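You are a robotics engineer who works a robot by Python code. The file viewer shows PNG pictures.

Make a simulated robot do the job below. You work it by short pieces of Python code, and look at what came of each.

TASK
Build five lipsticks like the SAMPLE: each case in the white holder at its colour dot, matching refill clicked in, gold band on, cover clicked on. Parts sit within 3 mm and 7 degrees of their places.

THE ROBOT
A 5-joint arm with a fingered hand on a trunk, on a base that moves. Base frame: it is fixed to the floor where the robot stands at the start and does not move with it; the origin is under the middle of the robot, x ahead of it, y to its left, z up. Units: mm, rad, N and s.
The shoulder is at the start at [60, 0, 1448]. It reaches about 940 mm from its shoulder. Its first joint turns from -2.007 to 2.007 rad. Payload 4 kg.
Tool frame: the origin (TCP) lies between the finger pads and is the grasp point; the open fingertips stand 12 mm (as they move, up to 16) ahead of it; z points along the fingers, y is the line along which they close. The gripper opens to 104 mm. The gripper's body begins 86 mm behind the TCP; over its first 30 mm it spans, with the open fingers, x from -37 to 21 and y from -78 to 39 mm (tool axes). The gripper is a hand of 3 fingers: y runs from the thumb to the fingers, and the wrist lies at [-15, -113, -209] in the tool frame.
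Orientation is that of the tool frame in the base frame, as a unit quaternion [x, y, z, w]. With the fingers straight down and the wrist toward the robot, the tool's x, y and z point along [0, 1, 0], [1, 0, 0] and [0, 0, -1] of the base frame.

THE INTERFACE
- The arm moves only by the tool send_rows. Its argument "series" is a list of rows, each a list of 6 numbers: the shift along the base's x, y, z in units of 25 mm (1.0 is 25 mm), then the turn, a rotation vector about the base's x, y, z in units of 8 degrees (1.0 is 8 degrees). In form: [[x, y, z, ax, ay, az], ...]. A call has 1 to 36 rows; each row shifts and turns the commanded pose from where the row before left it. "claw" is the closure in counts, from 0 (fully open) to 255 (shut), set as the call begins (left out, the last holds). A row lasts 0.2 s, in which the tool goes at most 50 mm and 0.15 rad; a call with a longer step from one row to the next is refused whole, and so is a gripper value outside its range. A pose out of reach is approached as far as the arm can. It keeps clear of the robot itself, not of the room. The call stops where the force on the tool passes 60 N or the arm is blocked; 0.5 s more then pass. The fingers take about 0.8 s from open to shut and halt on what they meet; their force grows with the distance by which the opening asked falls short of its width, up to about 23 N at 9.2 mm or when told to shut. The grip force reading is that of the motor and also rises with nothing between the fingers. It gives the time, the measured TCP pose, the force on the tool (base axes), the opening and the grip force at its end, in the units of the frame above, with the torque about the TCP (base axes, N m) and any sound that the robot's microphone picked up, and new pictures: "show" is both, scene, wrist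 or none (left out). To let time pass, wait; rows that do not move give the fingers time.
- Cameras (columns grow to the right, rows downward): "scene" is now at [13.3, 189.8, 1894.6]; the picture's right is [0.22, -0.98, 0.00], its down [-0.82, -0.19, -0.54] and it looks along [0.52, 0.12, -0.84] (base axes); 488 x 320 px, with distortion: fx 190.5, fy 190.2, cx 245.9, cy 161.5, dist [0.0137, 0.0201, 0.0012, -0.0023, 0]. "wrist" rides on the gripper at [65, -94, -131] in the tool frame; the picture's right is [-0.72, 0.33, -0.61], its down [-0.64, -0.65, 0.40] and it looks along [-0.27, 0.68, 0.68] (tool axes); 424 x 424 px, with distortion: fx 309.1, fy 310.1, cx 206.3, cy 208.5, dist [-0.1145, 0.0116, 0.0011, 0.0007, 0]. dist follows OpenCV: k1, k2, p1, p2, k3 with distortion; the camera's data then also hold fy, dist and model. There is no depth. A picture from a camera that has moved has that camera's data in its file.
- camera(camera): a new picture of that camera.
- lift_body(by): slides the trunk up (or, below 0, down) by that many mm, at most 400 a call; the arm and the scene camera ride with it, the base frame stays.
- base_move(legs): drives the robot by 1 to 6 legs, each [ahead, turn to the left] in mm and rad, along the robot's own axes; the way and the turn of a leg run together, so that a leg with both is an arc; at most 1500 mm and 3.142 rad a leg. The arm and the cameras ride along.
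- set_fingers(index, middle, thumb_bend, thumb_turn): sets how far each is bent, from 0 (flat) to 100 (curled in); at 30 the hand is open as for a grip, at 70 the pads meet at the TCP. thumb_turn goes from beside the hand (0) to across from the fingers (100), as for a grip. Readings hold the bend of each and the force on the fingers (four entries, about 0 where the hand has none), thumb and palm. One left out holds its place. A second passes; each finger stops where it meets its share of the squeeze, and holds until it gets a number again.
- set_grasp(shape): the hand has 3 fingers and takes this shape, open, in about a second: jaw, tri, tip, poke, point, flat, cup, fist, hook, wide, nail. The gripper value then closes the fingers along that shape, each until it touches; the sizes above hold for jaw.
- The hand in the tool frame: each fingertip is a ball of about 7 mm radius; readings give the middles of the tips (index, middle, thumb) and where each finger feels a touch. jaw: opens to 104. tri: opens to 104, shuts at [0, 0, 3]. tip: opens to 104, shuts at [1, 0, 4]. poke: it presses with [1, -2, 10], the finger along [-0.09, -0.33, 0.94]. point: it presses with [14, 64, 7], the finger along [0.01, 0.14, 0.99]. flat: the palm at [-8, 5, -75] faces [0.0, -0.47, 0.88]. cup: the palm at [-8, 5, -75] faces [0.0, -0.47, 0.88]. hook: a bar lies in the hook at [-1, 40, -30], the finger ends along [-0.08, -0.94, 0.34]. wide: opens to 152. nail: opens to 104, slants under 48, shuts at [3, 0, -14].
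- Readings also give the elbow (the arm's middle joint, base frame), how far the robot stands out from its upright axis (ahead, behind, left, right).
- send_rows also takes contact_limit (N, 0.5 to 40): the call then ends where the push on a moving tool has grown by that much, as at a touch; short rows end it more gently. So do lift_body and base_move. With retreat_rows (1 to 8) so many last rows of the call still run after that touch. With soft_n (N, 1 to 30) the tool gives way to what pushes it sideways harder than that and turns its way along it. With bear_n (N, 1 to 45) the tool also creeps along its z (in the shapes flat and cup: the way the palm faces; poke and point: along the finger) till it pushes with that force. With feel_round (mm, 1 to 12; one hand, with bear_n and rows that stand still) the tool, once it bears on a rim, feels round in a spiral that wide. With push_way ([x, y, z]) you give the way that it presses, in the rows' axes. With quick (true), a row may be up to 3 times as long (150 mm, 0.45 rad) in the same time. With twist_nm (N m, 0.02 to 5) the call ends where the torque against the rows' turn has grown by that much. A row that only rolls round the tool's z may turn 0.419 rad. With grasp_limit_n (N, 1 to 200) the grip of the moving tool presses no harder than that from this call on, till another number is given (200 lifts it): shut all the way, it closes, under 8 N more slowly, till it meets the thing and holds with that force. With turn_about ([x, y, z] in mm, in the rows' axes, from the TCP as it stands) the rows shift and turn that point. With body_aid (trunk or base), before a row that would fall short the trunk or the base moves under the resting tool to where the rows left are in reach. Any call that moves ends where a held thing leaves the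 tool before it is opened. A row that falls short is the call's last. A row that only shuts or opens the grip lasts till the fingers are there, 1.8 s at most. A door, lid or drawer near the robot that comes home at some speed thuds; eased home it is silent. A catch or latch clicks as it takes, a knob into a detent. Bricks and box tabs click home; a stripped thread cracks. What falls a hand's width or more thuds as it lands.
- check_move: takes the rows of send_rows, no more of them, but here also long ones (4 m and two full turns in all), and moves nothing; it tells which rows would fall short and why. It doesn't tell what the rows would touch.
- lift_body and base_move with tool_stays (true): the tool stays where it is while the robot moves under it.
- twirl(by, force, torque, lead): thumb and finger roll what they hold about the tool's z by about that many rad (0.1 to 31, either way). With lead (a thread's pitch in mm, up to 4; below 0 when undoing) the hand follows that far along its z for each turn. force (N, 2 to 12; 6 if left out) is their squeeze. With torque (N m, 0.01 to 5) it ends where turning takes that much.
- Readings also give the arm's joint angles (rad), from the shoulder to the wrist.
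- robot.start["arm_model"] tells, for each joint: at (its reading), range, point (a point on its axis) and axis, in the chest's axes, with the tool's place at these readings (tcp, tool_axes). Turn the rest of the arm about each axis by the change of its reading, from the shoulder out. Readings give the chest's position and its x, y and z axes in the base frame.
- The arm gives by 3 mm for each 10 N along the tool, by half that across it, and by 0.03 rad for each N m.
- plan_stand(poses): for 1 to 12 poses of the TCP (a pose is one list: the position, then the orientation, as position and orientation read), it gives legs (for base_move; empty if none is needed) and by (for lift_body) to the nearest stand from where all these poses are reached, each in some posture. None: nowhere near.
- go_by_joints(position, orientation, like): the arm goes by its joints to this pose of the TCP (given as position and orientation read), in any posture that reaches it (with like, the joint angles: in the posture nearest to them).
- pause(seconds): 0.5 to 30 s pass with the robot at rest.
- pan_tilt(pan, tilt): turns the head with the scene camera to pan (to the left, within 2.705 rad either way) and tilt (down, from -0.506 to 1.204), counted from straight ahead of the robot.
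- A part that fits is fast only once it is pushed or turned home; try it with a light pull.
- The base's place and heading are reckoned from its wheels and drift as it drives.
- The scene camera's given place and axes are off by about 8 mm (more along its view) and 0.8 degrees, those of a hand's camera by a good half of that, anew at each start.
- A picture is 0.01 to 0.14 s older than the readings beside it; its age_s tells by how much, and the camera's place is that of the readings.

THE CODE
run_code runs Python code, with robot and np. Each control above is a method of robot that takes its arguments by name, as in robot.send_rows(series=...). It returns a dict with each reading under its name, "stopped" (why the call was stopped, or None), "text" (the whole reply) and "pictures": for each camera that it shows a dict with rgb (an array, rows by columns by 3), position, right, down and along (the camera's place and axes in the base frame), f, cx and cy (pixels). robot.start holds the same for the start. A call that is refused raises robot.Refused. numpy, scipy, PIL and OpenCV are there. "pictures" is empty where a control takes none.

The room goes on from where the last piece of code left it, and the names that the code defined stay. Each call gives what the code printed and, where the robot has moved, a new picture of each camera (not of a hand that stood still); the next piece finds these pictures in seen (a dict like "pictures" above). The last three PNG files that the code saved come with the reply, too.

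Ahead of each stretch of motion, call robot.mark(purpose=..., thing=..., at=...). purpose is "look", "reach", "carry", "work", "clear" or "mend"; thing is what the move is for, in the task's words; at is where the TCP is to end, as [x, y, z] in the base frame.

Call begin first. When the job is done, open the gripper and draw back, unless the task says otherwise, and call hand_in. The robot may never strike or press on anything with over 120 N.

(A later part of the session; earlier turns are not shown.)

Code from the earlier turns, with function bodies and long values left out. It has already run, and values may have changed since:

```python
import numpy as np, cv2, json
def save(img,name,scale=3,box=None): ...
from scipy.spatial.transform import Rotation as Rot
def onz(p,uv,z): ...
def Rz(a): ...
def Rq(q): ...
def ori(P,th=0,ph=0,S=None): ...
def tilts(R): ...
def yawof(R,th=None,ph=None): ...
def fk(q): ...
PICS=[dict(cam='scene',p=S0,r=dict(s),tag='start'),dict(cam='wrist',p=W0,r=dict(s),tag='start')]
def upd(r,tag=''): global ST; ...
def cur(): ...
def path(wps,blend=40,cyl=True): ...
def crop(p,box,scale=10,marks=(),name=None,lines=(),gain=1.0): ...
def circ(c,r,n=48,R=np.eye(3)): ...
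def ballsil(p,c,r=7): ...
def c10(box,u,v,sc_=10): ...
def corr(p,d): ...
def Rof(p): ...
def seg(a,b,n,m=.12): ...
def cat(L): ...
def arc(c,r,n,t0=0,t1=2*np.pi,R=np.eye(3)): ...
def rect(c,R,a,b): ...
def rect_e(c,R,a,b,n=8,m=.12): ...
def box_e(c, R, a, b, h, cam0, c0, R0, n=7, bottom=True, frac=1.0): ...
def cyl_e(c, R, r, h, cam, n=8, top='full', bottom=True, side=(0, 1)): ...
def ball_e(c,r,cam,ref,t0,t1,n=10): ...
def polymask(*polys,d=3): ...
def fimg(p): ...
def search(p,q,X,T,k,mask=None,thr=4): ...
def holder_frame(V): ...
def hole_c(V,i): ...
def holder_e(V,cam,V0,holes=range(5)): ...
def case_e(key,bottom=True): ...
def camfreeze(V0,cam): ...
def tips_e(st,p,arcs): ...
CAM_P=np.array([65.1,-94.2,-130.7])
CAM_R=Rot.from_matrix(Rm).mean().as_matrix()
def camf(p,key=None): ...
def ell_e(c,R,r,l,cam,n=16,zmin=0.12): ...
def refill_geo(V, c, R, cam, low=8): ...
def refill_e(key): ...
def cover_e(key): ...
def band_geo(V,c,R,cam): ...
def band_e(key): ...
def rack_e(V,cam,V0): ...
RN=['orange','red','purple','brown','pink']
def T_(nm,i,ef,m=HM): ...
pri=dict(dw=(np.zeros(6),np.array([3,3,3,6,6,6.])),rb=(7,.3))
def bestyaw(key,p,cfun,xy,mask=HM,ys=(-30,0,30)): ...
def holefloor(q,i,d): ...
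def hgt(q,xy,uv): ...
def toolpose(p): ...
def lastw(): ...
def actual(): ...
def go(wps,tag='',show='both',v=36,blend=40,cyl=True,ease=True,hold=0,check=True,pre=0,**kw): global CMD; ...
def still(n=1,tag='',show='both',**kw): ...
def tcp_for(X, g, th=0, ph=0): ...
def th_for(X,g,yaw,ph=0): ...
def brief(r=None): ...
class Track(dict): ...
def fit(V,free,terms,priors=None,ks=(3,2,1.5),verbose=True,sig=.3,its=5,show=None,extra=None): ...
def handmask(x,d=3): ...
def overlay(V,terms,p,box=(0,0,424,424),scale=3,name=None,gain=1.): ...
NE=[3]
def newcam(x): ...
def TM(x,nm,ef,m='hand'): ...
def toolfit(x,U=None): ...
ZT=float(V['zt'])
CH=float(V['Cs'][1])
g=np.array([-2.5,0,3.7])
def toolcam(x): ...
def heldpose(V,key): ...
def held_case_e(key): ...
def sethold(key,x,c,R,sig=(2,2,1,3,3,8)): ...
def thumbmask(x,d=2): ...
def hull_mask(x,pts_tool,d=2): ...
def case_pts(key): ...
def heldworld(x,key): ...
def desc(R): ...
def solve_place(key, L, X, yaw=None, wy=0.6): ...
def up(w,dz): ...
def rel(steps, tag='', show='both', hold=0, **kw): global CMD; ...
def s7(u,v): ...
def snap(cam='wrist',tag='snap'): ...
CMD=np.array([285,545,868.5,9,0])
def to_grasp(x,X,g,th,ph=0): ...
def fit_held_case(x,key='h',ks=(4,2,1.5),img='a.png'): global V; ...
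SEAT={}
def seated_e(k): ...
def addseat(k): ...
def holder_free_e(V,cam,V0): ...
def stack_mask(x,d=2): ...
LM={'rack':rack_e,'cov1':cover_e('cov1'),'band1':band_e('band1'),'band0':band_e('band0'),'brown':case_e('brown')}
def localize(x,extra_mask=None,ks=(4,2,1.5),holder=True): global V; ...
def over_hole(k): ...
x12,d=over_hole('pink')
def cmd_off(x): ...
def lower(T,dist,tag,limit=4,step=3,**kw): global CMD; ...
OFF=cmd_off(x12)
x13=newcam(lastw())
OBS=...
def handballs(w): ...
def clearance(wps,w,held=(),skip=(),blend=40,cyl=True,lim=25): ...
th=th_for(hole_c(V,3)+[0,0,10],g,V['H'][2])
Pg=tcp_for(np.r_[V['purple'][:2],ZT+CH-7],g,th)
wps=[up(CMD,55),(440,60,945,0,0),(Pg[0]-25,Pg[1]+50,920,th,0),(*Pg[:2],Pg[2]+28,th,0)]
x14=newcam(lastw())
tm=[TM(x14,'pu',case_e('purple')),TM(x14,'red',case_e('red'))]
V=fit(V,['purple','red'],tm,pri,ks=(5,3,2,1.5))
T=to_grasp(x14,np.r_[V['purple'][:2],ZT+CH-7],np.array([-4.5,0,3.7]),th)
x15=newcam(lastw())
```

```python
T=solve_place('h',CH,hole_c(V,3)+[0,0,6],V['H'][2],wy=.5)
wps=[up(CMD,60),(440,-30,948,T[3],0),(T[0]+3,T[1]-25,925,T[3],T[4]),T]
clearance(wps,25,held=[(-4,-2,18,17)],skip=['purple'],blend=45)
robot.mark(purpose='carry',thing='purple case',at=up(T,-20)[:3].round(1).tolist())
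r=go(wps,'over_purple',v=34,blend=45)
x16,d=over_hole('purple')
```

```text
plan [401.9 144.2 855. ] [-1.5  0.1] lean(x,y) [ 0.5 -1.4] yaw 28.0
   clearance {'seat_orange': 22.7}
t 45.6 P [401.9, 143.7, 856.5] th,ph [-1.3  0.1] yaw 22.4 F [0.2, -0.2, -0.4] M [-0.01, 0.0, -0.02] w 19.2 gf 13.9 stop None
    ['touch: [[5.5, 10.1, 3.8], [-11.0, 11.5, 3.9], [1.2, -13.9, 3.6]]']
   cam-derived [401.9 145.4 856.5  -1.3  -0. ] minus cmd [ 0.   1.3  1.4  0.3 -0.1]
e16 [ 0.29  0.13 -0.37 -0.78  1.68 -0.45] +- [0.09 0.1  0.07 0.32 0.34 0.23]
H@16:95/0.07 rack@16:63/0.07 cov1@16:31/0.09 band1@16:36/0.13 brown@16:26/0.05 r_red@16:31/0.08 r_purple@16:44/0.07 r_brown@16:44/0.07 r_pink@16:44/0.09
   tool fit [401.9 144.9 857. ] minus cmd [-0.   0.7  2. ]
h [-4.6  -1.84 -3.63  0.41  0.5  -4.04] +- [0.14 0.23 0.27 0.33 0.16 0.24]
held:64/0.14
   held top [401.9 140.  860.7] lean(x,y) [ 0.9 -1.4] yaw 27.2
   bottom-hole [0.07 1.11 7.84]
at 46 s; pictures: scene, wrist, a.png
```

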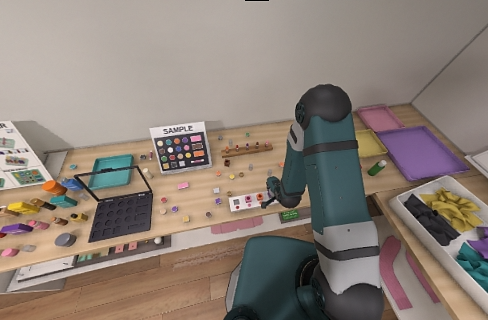

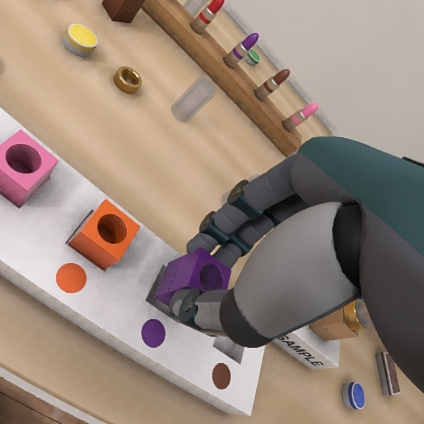

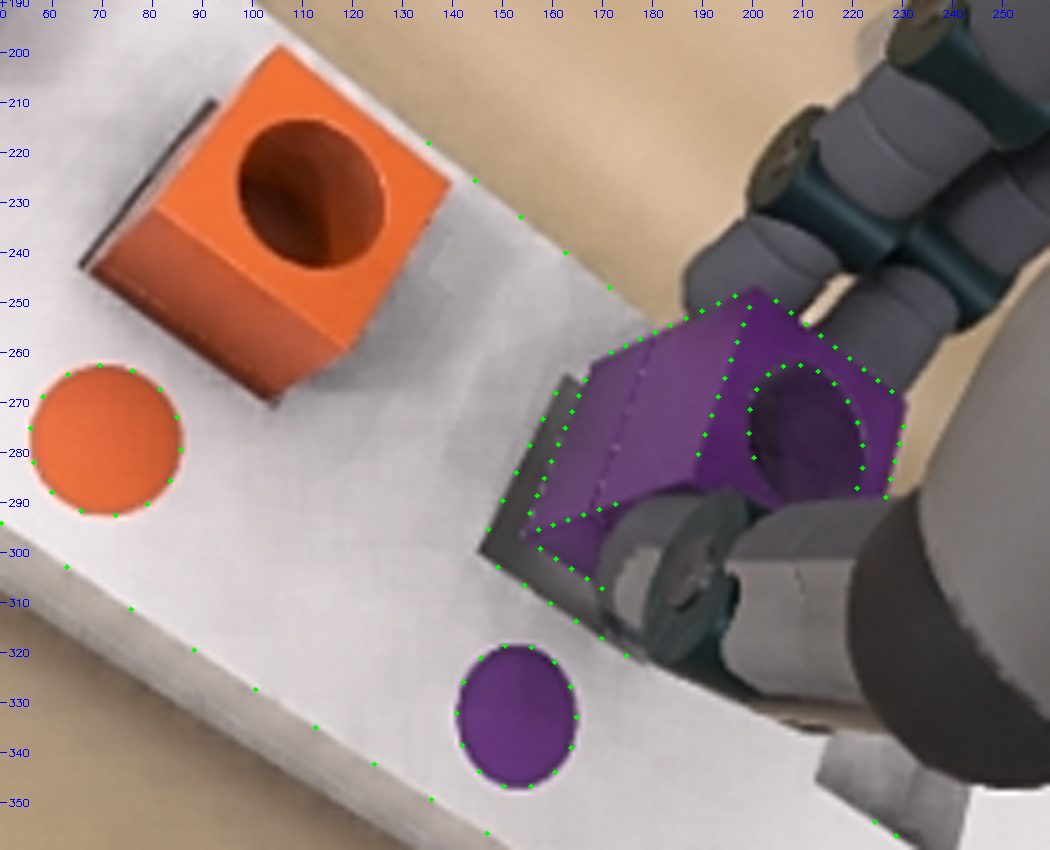

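```python
OFF=cmd_off(x16);print(OFF)
T=solve_place('h',CH-4,hole_c(V,3)+[0,0,8],V['H'][2],wy=1.2)-OFF
r=lower(T,20,'in_purple')
x17=newcam(lastw());crop(x17['p'],(50,190,260,360),5,name='a.png')
```

```text
[-0.02786145  0.72821266  1.9508019   0.16812426 -0.04788656]
   plan [401.9 143.4 853.2] [-0.3  0.4] lean(x,y) [ 0.9 -2.5] yaw 25.4
t 47.9 P [402.9, 141.9, 836.2] th,ph [-0.4  0.2] yaw 20.6 F [-0.7, 0.9, 1.7] M [-0.01, -0.02, 0.0] w 18.5 gf 14.0 stop stopped in row 8: the force on the tool changed by as much as was asked; the commanded pose now lies on the row's line, as far along as the tool got
    ['touch: [[6.0, 11.9, 3.4], [-11.3, 11.9, 3.3], [1.5, -13.6, 3.2]]', "stopped in row 8: the force on the tool changed by as much as was asked; the commanded pose now lies on the row's line, as far along as the tool got"]
   ff [9.6, 4.2, 0.0, 0.0, 13.7, 0.0]
   cam-derived [ 4.020e+02  1.429e+02  8.362e+02 -3.000e-01  3.000e-01] minus cmd [ 0.1  0.2  4.9  0.1 -0.1]
at 48 s; pictures: scene, wrist, a.png
```

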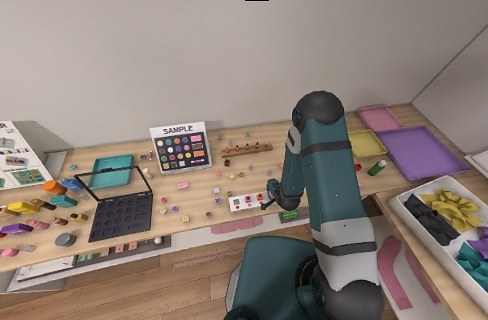

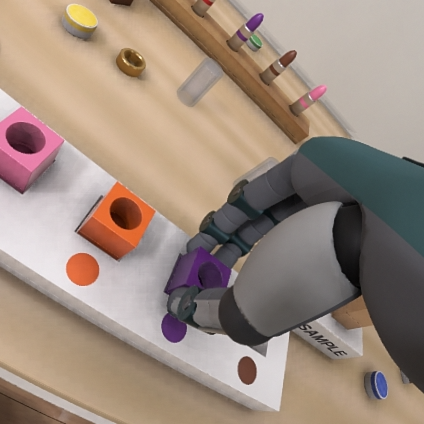

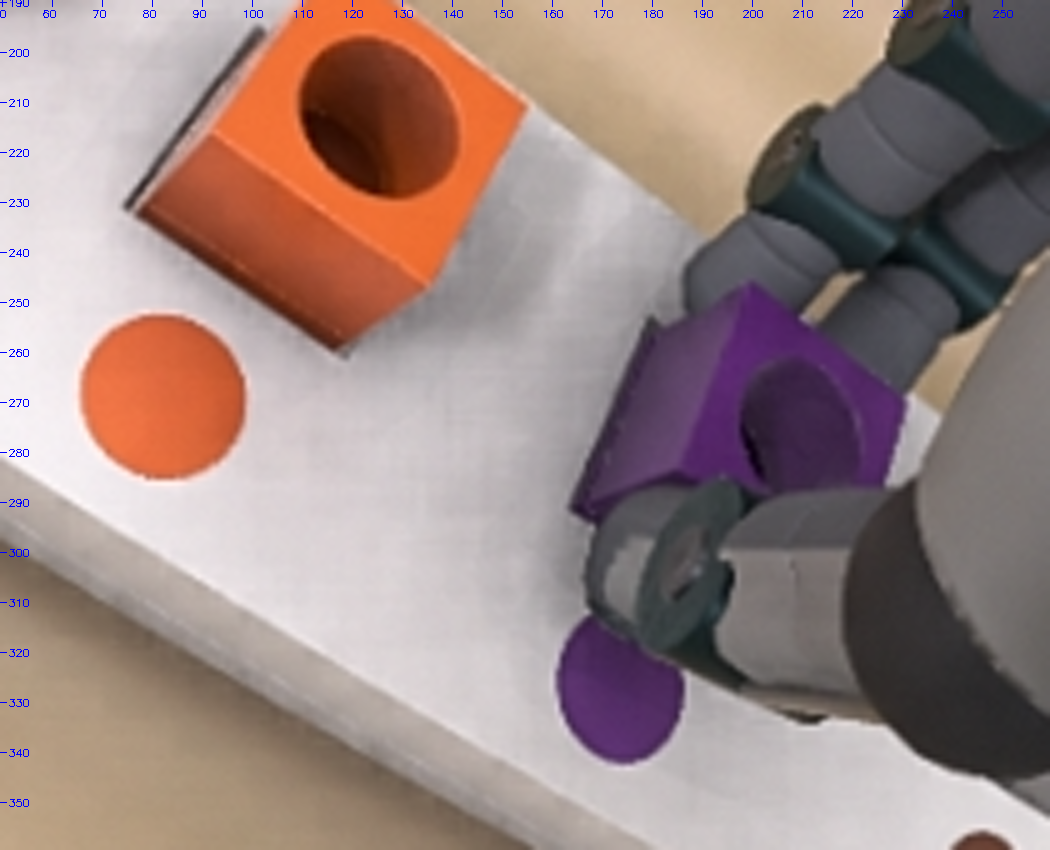

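```python
addseat('purple');OBS.pop('purple')
wps=[up(CMD,50),(460,300,890,0,0)]
clearance(wps,46,blend=35)
robot.mark(purpose='reach',thing='brown case',at=[535,397,828])
r=go(wps,'to_brown',v=34,blend=35,pre=1,claw=140)
x18=newcam(lastw())
r=upd(robot.set_grasp(shape='tip'),'tip');print(r['text'])
x19=newcam(snap());save(x19['p']['rgb'],'a.png',2)
```

```text
clearance {'seat_purple': 4.5}
t 50.9 P [460.2, 300.2, 891.3] th,ph [-0.  -0.3] yaw 34.8 F [1.0, 0.4, 0.9] M [-0.02, 0.0, 0.01] w 47.0 gf 0.0 stop None
   cam-derived [ 4.596e+02  2.993e+02  8.921e+02  2.000e-01 -4.000e-01] minus cmd [-0.4 -0.7  2.1  0.2 -0.4]
clock: 51.8
position: [460.2, 300.3, 891.2]
orientation: [0.463, 0.886, 0.0, -0.002]
ft_force: [0.6, -0.2, -0.8]
moment: [0.02, 0.01, -0.02]
gripper_width: 92.1
finger_force: 0.0
shape: tip
bend: [32.0, 90.0, 34.0, 98.0]
finger forces: [0.1, 0.1, 0.0, 0.0, 0.1, 0.1]
fingertips: [[0.8, 57.8, 3.2], [-8.9, -4.0, -41.7], [0.1, -58.1, 1.9]]
joint angles: [-0.613, 0.85, 0.0, 2.093, 0.0, -0.443, 0.005]
elbow: [288.3, 158.6, 1440.3]
trunk travel left (down, up): [-759.0, 231.0]
robot x, y, heading: [-0.1, -0.6, -0.002]
stands out: [517.0, 286.0, 344.0, 326.0]
chest position: [0.3, 0.9, 1246.1]
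chest axes: [[1.0, 0.0, 0.0], [0.0, 1.0, -0.0002], [0.0, 0.0002, 1.0]]
head pan, tilt: [0.222, 1.004]
at 53 s; pictures: scene, wrist, a.png
```

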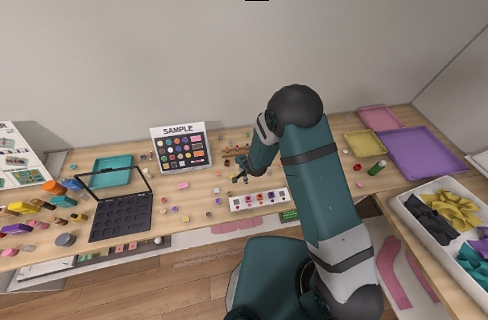

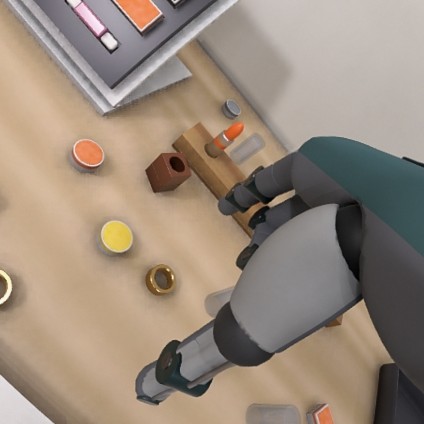

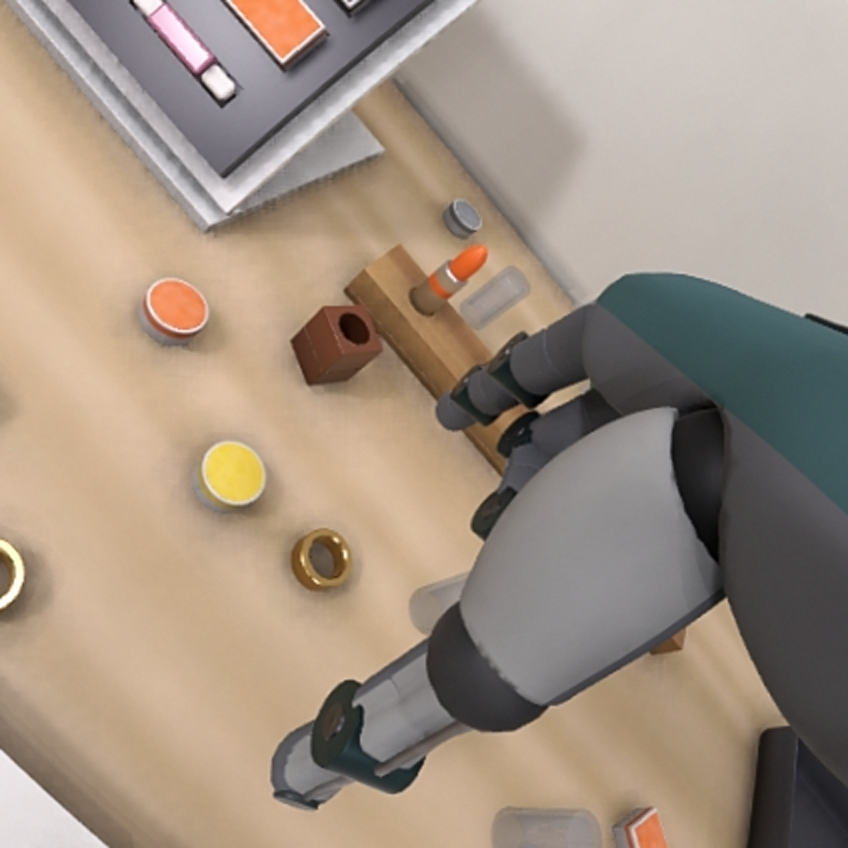

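```python
gt=np.array([0.5,0,3.5])
localize(x19,holder=False)
T=to_grasp(x19,np.r_[V['brown'][:2],ZT+CH-8],gt,0)
clearance([up(T,28),T],48,skip=['brown'],blend=15)
r=go([up(T,28),T],'at_brown',v=22,blend=15,claw=132)
print(r['fingertips'])
x20=newcam(lastw());LM.pop('brown');localize(x20,holder=False)
def thumb_only(x): return thumbmask(x)
U=fit(V,['brown'],[TM(x20,'br',case_e('brown'),thumbmask(x20))],pri,ks=(3,2,1.5))
P,R=toolfit(x20);print(R.T@(np.r_[U['brown'][:2],ZT+CH-8]-P),yawof(R))
save(x20['p']['rgb'],'a.png',2)
```

```text
e19 [-0.2   0.07 -0.47  3.68  0.8   0.14] +- [0.28 0.24 0.13 0.81 0.94 0.53]
rack@19:25/0.12 cov1@19:8/0.32 band1@19:36/0.20 band0@19:11/0.26 brown@19:77/0.19 r_orange@19:44/0.07
   tool fit [459.5 300.  892.5] minus cmd [-0.5 -0.   2.5]
   Pg [535.7 396.  826.9] off [-0.5 -0.   2.5]
   clearance {'r_orange': 1.4}
t 57.1 P [538.8, 395.8, 828.3] th,ph [-0.  -0.4] yaw 38.3 F [0.3, 0.2, 0.2] M [0.02, 0.02, 0.01] w 49.6 gf 0.1 stop None
   cam-derived [ 5.372e+02  3.962e+02  8.281e+02 -0.000e+00 -2.000e-01] minus cmd [ 1.   0.1  3.7 -0.  -0.2]
[[-0.2, 32.0, 4.0], [-9.0, -3.6, -47.0], [-0.6, -33.8, 3.3]]
e20 [-0.26 -0.05 -0.67  1.1  -0.66 -0.17] +- [0.31 0.28 0.45 1.43 1.35 0.62]
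rack@20:29/0.11 r_purple@20:28/0.15 r_brown@20:26/0.15 r_pink@20:9/0.20
   tool fit [536.6 396.4 828.4] minus cmd [0.3 0.3 4. ]
brown [535.21 396.44  -1.65] +- [0.05 0.04 0.24]
br@20:64/0.22
[ 0.88531772 -1.02106256  5.02872781] 38.43354421481643
at 57 s; pictures: scene, wrist, a.png
```

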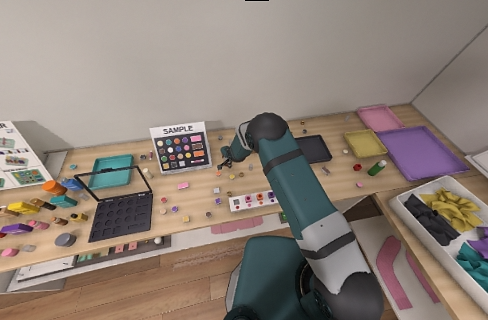

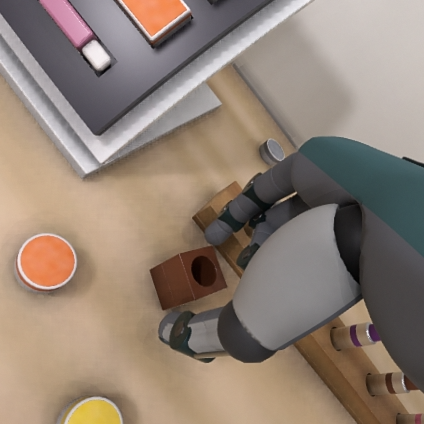

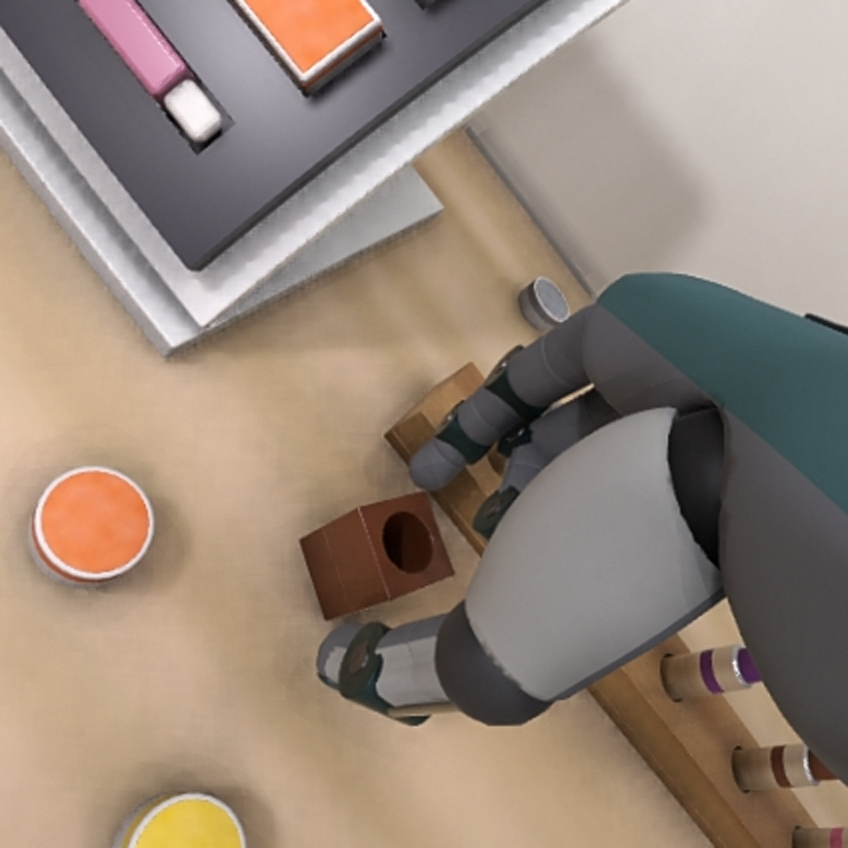

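```python
robot.mark(purpose='work',thing='brown case',at=[536,396,828])
r=upd(robot.twirl(by=0.64,force=3),'twirl');brief();print(r['text'])
x21=newcam(snap());save(x21['p']['rgb'],'a.png',2)
```

```text
t 66.2 P [539.0, 396.1, 828.1] th,ph [-0.  -0.4] yaw 38.3 F [-0.1, -0.2, -0.9] M [0.01, -0.01, 0.01] w 27.6 gf 0.1 stop None
    ['mean force: [-0.04, 0.11, -0.06]', 'fingers rolled: 0.628', 'strokes: 3']
clock: 66.2
position: [539.0, 396.1, 828.1]
orientation: [0.436, 0.9, -0.003, -0.001]
ft_force: [-0.1, -0.2, -0.9]
mean force: [-0.04, 0.11, -0.06]
moment: [0.01, -0.01, 0.01]
gripper_width: 27.6
finger_force: 0.1
shape: tip
bend: [59.0, 92.0, 63.0, 100.0]
finger forces: [0.0, 0.0, 0.0, 0.1, 0.1, 0.0]
fingertips: [[8.8, 21.6, 3.7], [-9.0, -2.8, -45.9], [-8.8, -23.1, 2.5]]
joint angles: [-0.668, 1.169, 0.0, 1.548, 0.0, -0.218, -0.002]
elbow: [316.7, 202.9, 1344.2]
trunk travel left (down, up): [-759.0, 231.0]
robot x, y, heading: [-0.1, -0.6, -0.002]
stands out: [584.0, 286.0, 440.0, 326.0]
chest position: [0.4, 1.0, 1246.1]
chest axes: [[1.0, 0.0, 0.0], [0.0, 1.0, -0.0002], [0.0, 0.0002, 1.0]]
head pan, tilt: [0.222, 1.004]
fingers rolled: 0.628
strokes: 3
at 66 s; pictures: scene, wrist, a.png
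```

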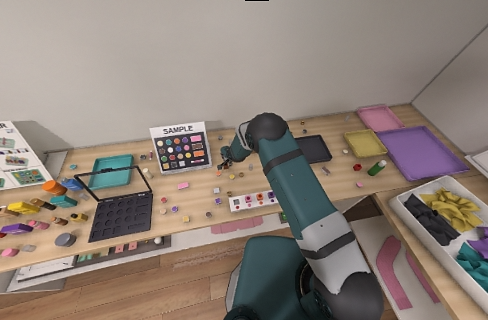

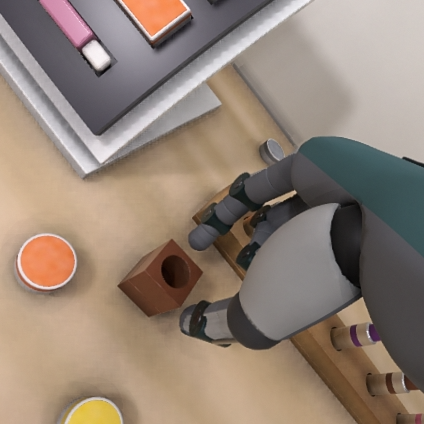

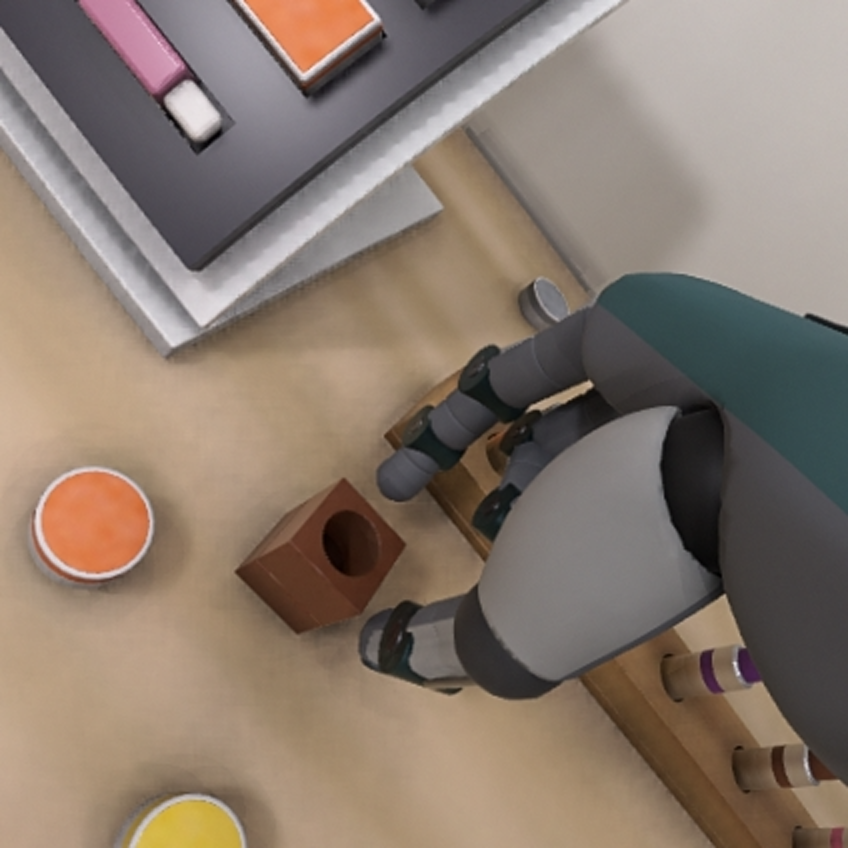

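```python
localize(x21,holder=False)
q=x21['cf'](V)
def case_init(q,bore_uv,corner_uv,z):
    c=onz(q,bore_uv,z);k=onz(q,corner_uv,z);return np.r_[c[:2],np.degrees(np.arctan2(*(k-c)[1::-1]))-45]
V['brown']=case_init(q,(175.5,271.5),(172,239),ZT+CH);print(V['brown'])
tm=[TM(x21,'br',case_e('brown'),thumbmask(x21))]
V=fit(V,['brown'],tm,pri,ks=(3,2,1.5));overlay(V,tm,x21['p'],(100,200,260,350),5,'a.png')
P,R=toolfit(x21);print(R.T@(np.r_[V['brown'][:2],ZT+CH-8]-P),yawof(R))
thb=th_for(hole_c(V,4)+[0,0,10],gt,V['H'][2]);Pg=tcp_for(np.r_[V['brown'][:2],ZT+CH-7],gt,thb);print(thb,yawof(ori(Pg,thb)))
```

```text
e21 [-0.07  0.13 -0.9   1.26 -0.52  0.38] +- [0.31 0.28 0.46 1.44 1.37 0.69]
rack@21:28/0.16 r_purple@21:28/0.16 r_brown@21:26/0.16 r_pink@21:9/0.18
   tool fit [536.6 396.5 828.3] minus cmd [0.4 0.4 3.9]
[517.68388454 400.75098347  28.18415926]
brown [517.54 401.06  28.91] +- [0.04 0.03 0.17]
br@21:79/0.17
[ 15.4582983  -12.09122762   4.9846203 ] 38.40787775452331
-8.841905219349256 52.17210194495287
at 66 s; pictures: a.png
```

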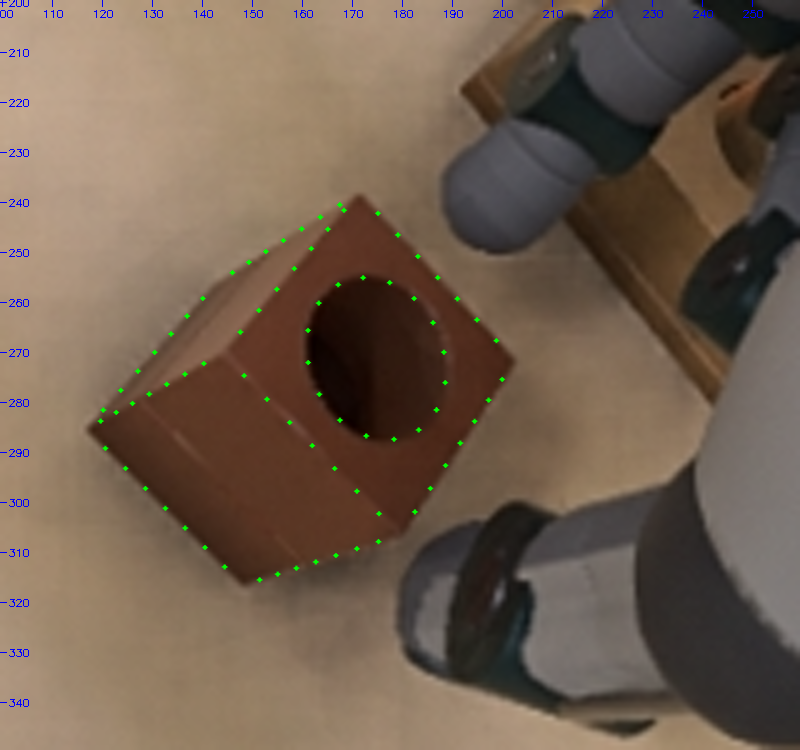

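```python
X=np.r_[V['brown'][:2],ZT+CH-7.5]
th0=th_for(X,gt,V['brown'][2]);print(th0)
T=to_grasp(x21,X,gt,th0)
back=CMD.copy();back[:3]+=ori(CMD[:3])@np.array([1,-9,0])
robot.mark(purpose='reach',thing='brown case',at=T[:3].round(1).tolist())
r=go([back,T],'at_brown2',v=8,blend=5,claw=122,show='none');print(r['fingertips'])
x22=newcam(snap());localize(x22,holder=False)
tm=[TM(x22,'br',case_e('brown'),thumbmask(x22))]
V=fit(V,['brown'],tm,pri,ks=(3,2,1.5));overlay(V,tm,x22['p'],(130,200,290,350),5,'a.png')
P,R=toolfit(x22);print(R.T@(np.r_[V['brown'][:2],ZT+CH-7.5]-P),yawof(R))
```

```text
7.693196890166602
   Pg [518.  400.2 827.3] off [0.4 0.4 3.9]
t 67.8 P [518.1, 400.3, 825.1] th,ph [ 7.7 -0.3] yaw 28.9 F [-0.6, 0.3, 0.0] M [0.0, 0.0, -0.02] w 52.1 gf 0.0 stop None
[[-0.5, 34.6, 4.4], [-8.7, -4.0, -46.3], [0.4, -34.7, 3.2]]
e22 [ 0.96 -1.14 -0.07  1.57  1.39 -0.63] +- [0.67 0.61 0.79 1.84 1.9  1.37]
rack@22:6/0.05
   tool fit [517.9 399.5 825.2] minus cmd [ 0.3 -0.3  1.8]
brown [516.58 401.72  25.71] +- [0.04 0.03 0.18]
br@22:70/0.10
[ 2.40691755 -0.11729949  1.61072408] 28.871256647630023
at 68 s; pictures: scene, wrist, a.png
```

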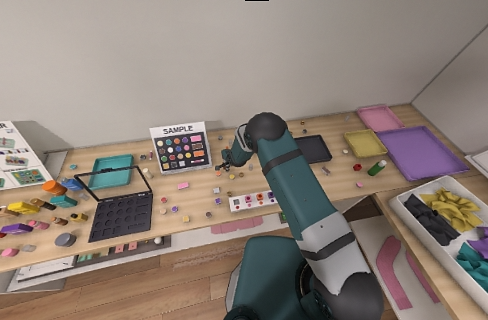

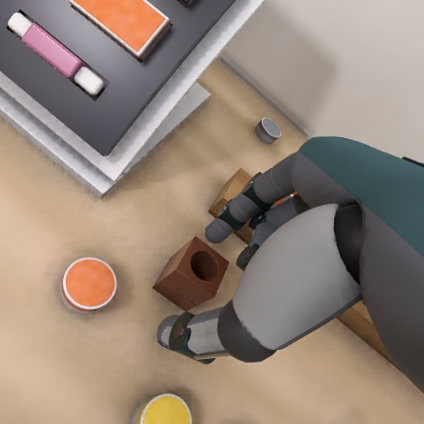

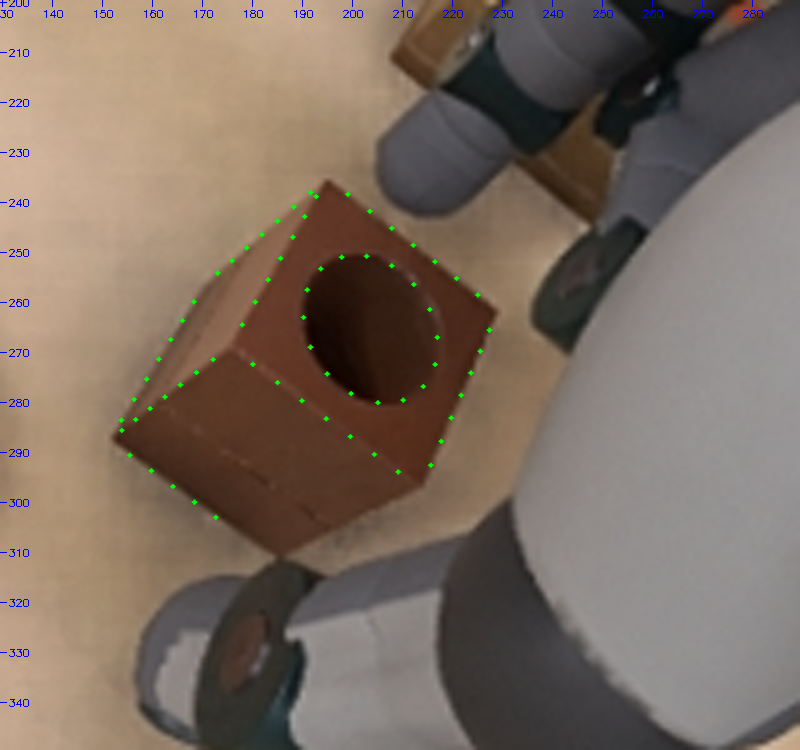

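```python
gt=np.array([0,0,3.5])
X=np.r_[V['brown'][:2],ZT+CH-7.5]
th0=9.
T=to_grasp(x22,X,gt,th0)
r=rel([T-CMD],'adj',show='none')
r=still(1,'grip_brown',claw=255,grasp_limit_n=4)
x23=newcam(lastw())
sethold('h',x23,np.r_[V['brown'][:2],ZT+CH+.3],Rz(np.radians(V['brown'][2])));fit_held_case(x23,ks=(4,3,2,1.5))
```

```text
Pg [516.8 401.2 827.3] off [ 0.3 -0.3  1.8]
t 68.5 P [516.2, 401.0, 828.3] th,ph [8.9 0.1] yaw 27.6 F [0.8, -1.1, -0.2] M [0.0, -0.03, 0.01] w 52.1 gf 0.1 stop None
   ff [0.0, 0.0, 0.0, 0.0, 0.0, 0.0]
t 70.4 P [516.5, 401.0, 828.3] th,ph [8.9 0.1] yaw 27.6 F [0.5, 0.2, -0.1] M [0.02, -0.02, 0.0] w 16.7 gf 4.4 stop None
    ['mean force: [-0.07, 0.03, 0.27]', 'touch: [[-0.4, 12.2, 4.2], -, [0.0, -12.8, 2.7]]']
   tips [[0.8, 16.0, 4.3], [-8.5, -4.0, -51.6], [-0.2, -18.8, 2.2]] ff [5.7, 0.0, 0.1, 0.0, 5.7, 0.0] bend [62.0, 96.0, 63.0, 100.0]
   cam-derived [5.176e+02 4.044e+02 8.271e+02 8.900e+00 1.000e-01] minus cmd [ 1.1  2.9  1.6 -0.1  0.1]
h [-2.12 -3.34 -5.9  -1.76  1.51 -2.29] +- [0.24 0.39 0.44 0.47 0.25 0.56]
held:32/0.12
   held top [516.  400.2 832.6] lean(x,y) [-1.1 -2.3] yaw 27.7
at 70 s; pictures: scene, wrist, a.png
```

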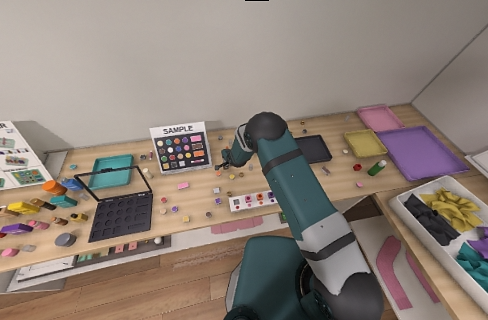

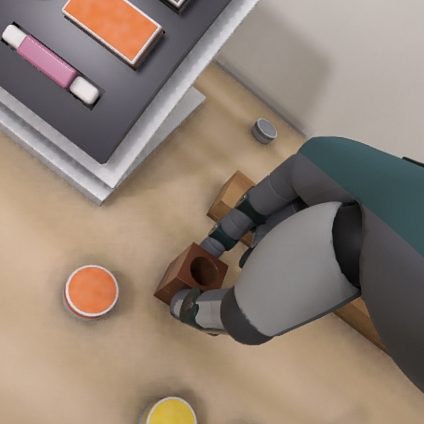

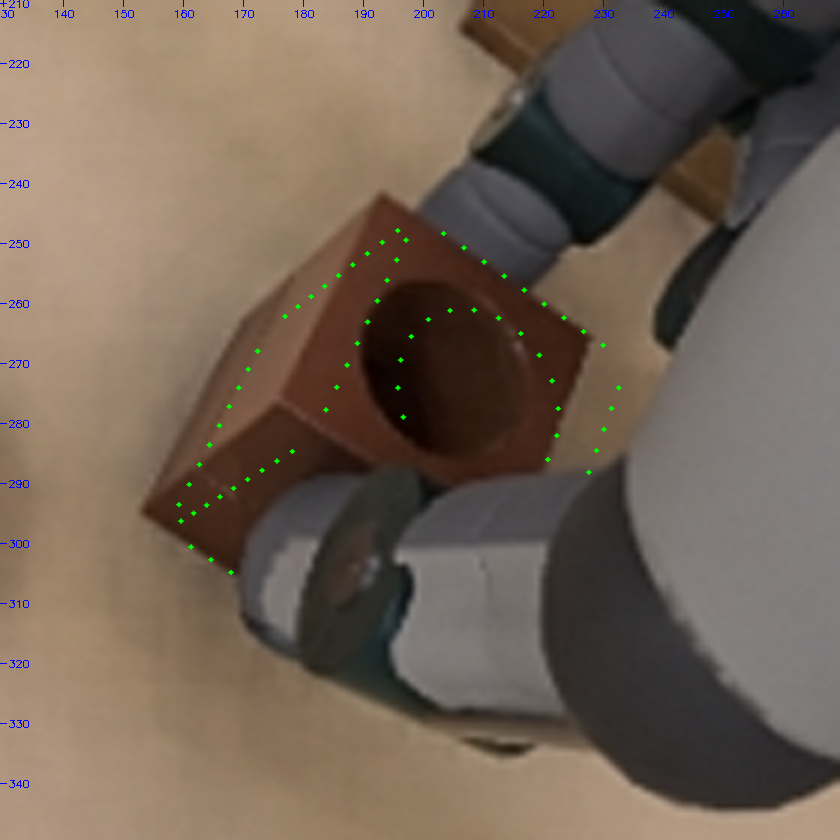

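```python
def fkpose(st):
    pk,Rk=fk(st['joint angles']);ax=np.array(st['chest axes']).T;U_,_,Vt=np.linalg.svd(ax);ax=U_@Vt;return ax@pk+st['chest position'],ax@Rk
E=[]
for x in PICS:
    if x['cam']=='wrist' and 'ek' in x and np.abs(V[x['ek']]).max()>0:
        Pf,Rf=toolfit(x);Pc,Rc=toolpose(x['p']);Pr=np.array(x['r']['position']);Rr=Rq(x['r']['orientation']);pk,Rk=fkpose(x['r'])
        rv=lambda A:(Rot.from_matrix(A@Rf.T).as_rotvec()*1000)
        E.append(np.r_[Pc-Pf,rv(Rc),Pr-Pf,rv(Rr),pk-Pf,rv(Rk)]);print(x['ek'],E[-1].round(1).tolist())
E=np.array(E);print(E.mean(0).round(2).reshape(3,6));print(E.std(0).round(2).reshape(3,6))
D=[]
for x in PICS:
    if x['cam']=='wrist':
        Pc,Rc=toolpose(x['p']);Pr=np.array(x['r']['position']);Rr=Rq(x['r']['orientation']);pk,Rk=fkpose(x['r'])
        D.append(np.r_[Rr.T@(Pc-Pr),1000*Rot.from_matrix(Rr.T@Rc).as_rotvec(),Rr.T@(pk-Pr),1000*Rot.from_matrix(Rr.T@Rk).as_rotvec(),Rr.T@(pk-Pc),1000*Rot.from_matrix(Rc.T@Rk).as_rotvec()])
D=np.array(D);print(D.mean(0).round(2).reshape(3,6));print(D.std(0).round(2).reshape(3,6))
```

```text
e0 [-0.6, 0.3, 0.2, 0.8, 1.7, -0.4, -0.5, 0.9, -0.6, -1.3, 2.2, 0.9, -0.5, -0.2, 0.9, -0.6, 2.2, -0.5]
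e1 [0.3, -0.4, -0.1, -1.7, 2.4, -0.4, 0.1, -0.3, 0.0, -1.7, 1.4, 0.6, 0.2, -0.5, 0.5, -3.2, 1.9, 0.5]
e2 [0.6, -0.7, -0.6, -1.6, 1.3, 1.8, 0.7, -1.2, 1.0, -1.2, -0.1, -0.3, 0.3, -0.9, 0.6, -2.0, 1.2, 0.8]
e3 [-0.4, 0.1, 0.0, 0.8, -4.7, 1.2, -0.2, -0.2, -0.2, -0.1, -2.9, 0.6, -1.0, -0.7, -0.1, 0.8, -0.5, 1.2]
e4 [0.5, -0.2, -0.3, -0.3, 0.8, 1.3, 0.2, -1.2, -1.6, 1.6, 1.7, -0.4, 0.6, -0.6, 0.1, 0.0, 0.2, -0.2]
e5 [-1.4, -0.0, 0.9, -0.2, 0.8, -0.9, 1.2, -1.0, -0.3, 0.1, 0.5, 0.3, 0.2, -0.9, 0.2, -0.1, 1.9, -0.9]
e8 [-0.1, 0.0, -0.7, 0.4, 0.3, -1.4, -2.0, 0.6, 1.0, -1.4, -0.9, -1.7, 0.1, 0.5, 1.0, 0.6, 0.7, -2.4]
e9 [0.1, 0.4, 0.8, 1.0, -0.1, -0.3, 0.8, -0.6, 2.4, 0.1, -1.1, 0.8, 0.3, 0.0, 1.7, 0.1, 0.4, 0.7]
e12 [-0.0, -0.1, 0.2, -0.1, 0.9, 0.1, -0.3, -1.7, 0.5, -0.3, 1.6, 0.1, 0.4, -0.3, -0.4, -1.0, 1.5, -0.3]
e16 [0.0, 0.5, -0.5, 1.4, 1.0, 0.8, 0.0, -1.2, -0.5, 0.7, -0.6, -1.2, 1.1, -0.3, -0.3, 0.4, 1.1, -1.3]
e19 [0.2, -0.5, -0.4, -2.5, 2.2, -1.8, 0.7, 0.3, -1.3, 0.1, -1.5, -3.1, 0.1, 0.2, -0.4, -1.8, 0.2, -1.8]
e20 [0.7, -0.2, -0.3, -0.7, -0.2, -1.1, 2.2, -0.6, -0.1, -2.5, 1.8, -2.2, 1.4, 0.3, -0.7, -0.4, -1.6, -1.1]
e21 [0.7, 0.0, -0.5, -1.2, -0.1, -0.7, 2.4, -0.4, -0.2, -3.3, 1.9, -1.8, 1.1, 0.1, -1.2, -1.8, -0.7, -0.7]
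e22 [-1.2, -0.5, -1.3, -0.2, 2.1, -0.6, 0.2, 0.8, -0.1, 0.4, 1.5, 0.3, 0.2, 1.2, 0.4, 0.7, 1.0, -0.1]
[[-0.04 -0.09 -0.19 -0.3   0.61 -0.18]
 [ 0.4  -0.41 -0.   -0.64  0.39 -0.52]
 [ 0.32 -0.16  0.18 -0.59  0.68 -0.43]]
[[0.63 0.35 0.58 1.1  1.67 1.04]
 [1.06 0.79 0.96 1.27 1.53 1.24]
 [0.59 0.58 0.74 1.17 1.05 0.99]]
[[ 0.68 -0.04  0.13 -0.33  0.26 -0.4 ]
 [ 0.55  0.32 -0.25 -0.22  0.03 -0.34]
 [-0.13  0.35 -0.38  0.11 -0.23  0.05]]
[[1.01 0.97 0.92 1.69 1.27 1.19]
 [0.71 0.86 0.84 1.59 1.16 0.98]
 [0.73 0.77 0.76 1.49 0.8  0.93]]
at 70 s; pictures: none, as the robot has not moved
```

```python
def fused(x):
    Pc,Rc=toolpose(x['p']);Pr=np.array(x['r']['position']);Rr=Rq(x['r']['orientation']);pk,Rk=fkpose(x['r'])
    Pr=Pr+Rr@[.6,0,.1]
    return .35*Pc+.2*Pr+.45*pk,Rot.from_matrix([Rc,Rr,Rk]).mean([.35,.25,.4]).as_matrix()
ESIG2=np.array([.55,.55,.55,1.2,1.2,1.2])
def setprior(x,init=True):
    P,R=fused(x);Rc=Rof(x['p']);e=np.r_[Rc.T@(P+R@CAM_P-x['p']['position']),1000*Rot.from_matrix(Rc.T@R@CAM_R).as_rotvec()]
    pri[x['ek']]=(e,ESIG2)
    if init: V[x['ek']]=e.copy()
def newcam(x):
    if 'ek' not in x:
        x['ek']='e%d'%NE[0];NE[0]+=1;setprior(x);x['cf']=camf(x['p'],x['ek']);x['m']=handmask(x)
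    return x
for x in PICS:
    if x['cam']=='wrist' and 'ek' in x: setprior(x,init=not np.abs(V[x['ek']]).max()>0)
def actual():
    P,R=fused(lastw());return np.r_[P,tilts(R)]
np.set_printoptions(suppress=True,linewidth=160)
sethold('h',x23,np.r_[V['brown'][:2],ZT+CH+.3],Rz(np.radians(V['brown'][2])));print(V['h']);fit_held_case(x23,ks=(6,4,3,2,1.5))
```

```text
[-0.10557463 -1.28569036 -3.92696919  0.          0.          0.        ]
h [ 1.07 -1.43 -3.47  0.26  0.01 -1.19] +- [0.12 0.19 0.25 0.22 0.13 0.17]
held:75/0.09
   held top [515.9 402.7 831.4] lean(x,y) [0.1 0. ] yaw 26.9
at 70 s; pictures: a.png
```

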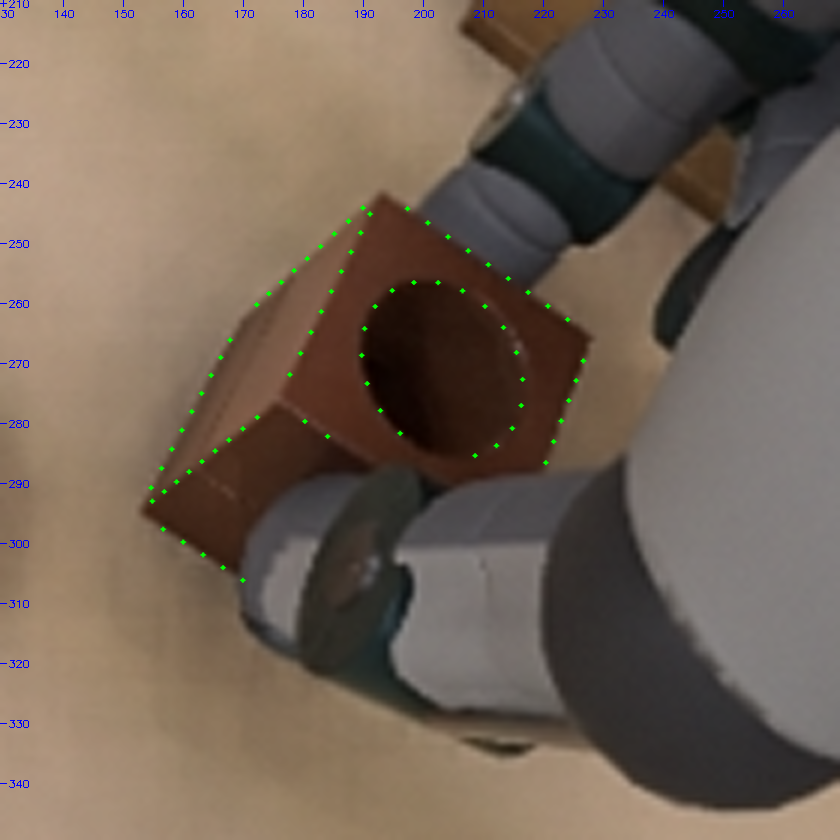

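```python
def turn_on_table(th1,press=.9,n=6,gp=np.array([0,-1.3,3.3]),tag='turn'):
    Xp=CMD[:3]+ori(CMD[:3],*CMD[3:])@gp;c=CMD.copy();steps=[]
    for i,t in enumerate(np.linspace(CMD[3],th1,n+1)[1:]):
        nx=np.r_[tcp_for(Xp-[0,0,press],gp,t,CMD[4]),t,CMD[4]];steps.append(nx-c);c=nx
    return rel(steps,tag,hold=2)
def refit_upright(x,eps_list=(0,)):
    c,Rh=heldpose(V,'h');P,R=toolfit(x);best=None
    ypre=yawof(R)
    for e in eps_list:
        Xp=P+R@np.array([0,-1.3,3.3]);sethold('h',x,Xp+[0,0,7],Rz(np.radians(ypre+e)),sig=(2,2,1.5,6,6,10));fit_held_case(x,ks=(6,4,3,2,1.5))
robot.mark(purpose='work',thing='brown case',at=CMD[:3].round(1).tolist())
r=turn_on_table(-9.3)
x24=newcam(lastw());refit_upright(x24)
```

```text
t 72.2 P [515.8, 401.5, 827.9] th,ph [-9.3  0.1] yaw 52.6 F [0.7, -0.4, 3.7] M [0.01, 0.01, -0.02] w 17.2 gf 3.7 stop None
    ['mean force: [0.05, 0.22, 2.31]', 'touch: [[0.3, 11.5, 3.9], -, [0.3, -12.9, 3.2]]']
   ff [6.0, 0.0, 0.1, 0.0, 6.0, 0.1]
   cam-derived [515.9 402.8 828.   -9.2   0.1] minus cmd [0.5 0.  3.4 0.1 0.1]
h [-1.31 -1.04 -3.82  0.42 -2.52  2.91] +- [0.11 0.18 0.23 0.2  0.15 0.19]
held:76/0.09
   held top [515.8 401.5 832. ] lean(x,y) [-2.   1.5] yaw 49.8
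at 72 s; pictures: scene, wrist, a.png
```

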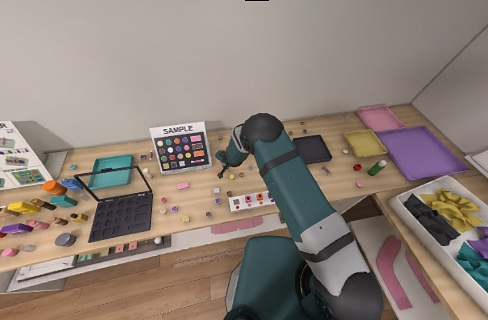

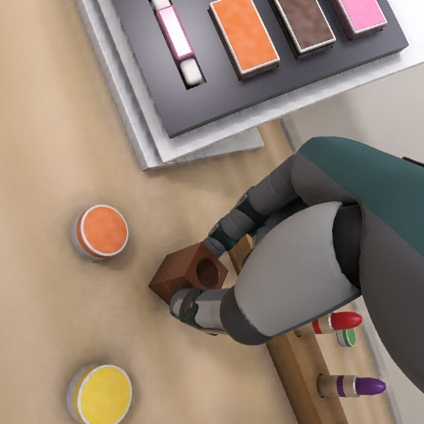

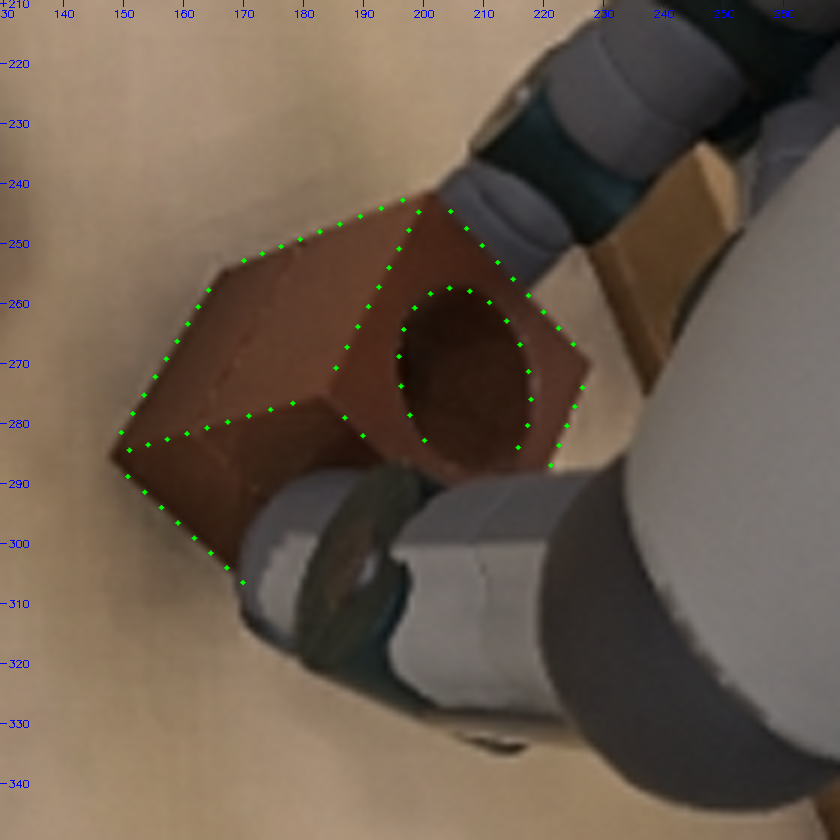

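```python
r=turn_on_table(-13.,press=.3,n=2)
x25=newcam(lastw());refit_upright(x25)
T=solve_place('h',CH,hole_c(V,4)+[0,0,6],V['H'][2],wy=.7)
OBS.pop('brown')
wps=[up(CMD,45)+[-10,-8,0,0,0],(440,230,895,T[3],0),(T[0]-8,T[1]+12,885,T[3],T[4]),T]
clearance(wps,25,held=[(-1,-1,18,17)],blend=35)
```

```text
t 73.1 P [515.2, 402.4, 827.4] th,ph [-13.   0.] yaw 58.0 F [1.0, -0.8, 2.0] M [0.01, 0.0, -0.02] w 17.2 gf 4.0 stop None
    ['mean force: [0.43, -0.08, 2.76]', 'touch: [[0.1, 11.7, 4.1], -, [0.3, -13.3, 2.6]]']
   ff [5.9, 0.0, 0.0, 0.0, 5.9, 0.0]
   cam-derived [515.5 403.3 827.4 -13.1   0.1] minus cmd [ 0.4  0.4  3.2 -0.1  0.1]
h [-2.32 -1.07 -3.96  0.72 -1.43  2.9 ] +- [0.11 0.17 0.22 0.19 0.15 0.19]
held:77/0.08
   held top [516.1 401.6 831.8] lean(x,y) [-1.2  0.8] yaw 54.9
   plan [424.5  90.4 854.6] [-11.3   0.3] lean(x,y) [ 0.1 -0.4] yaw 24.7
   clearance {'seat_purple': 15.9}
at 73 s; pictures: scene, wrist, a.png
```

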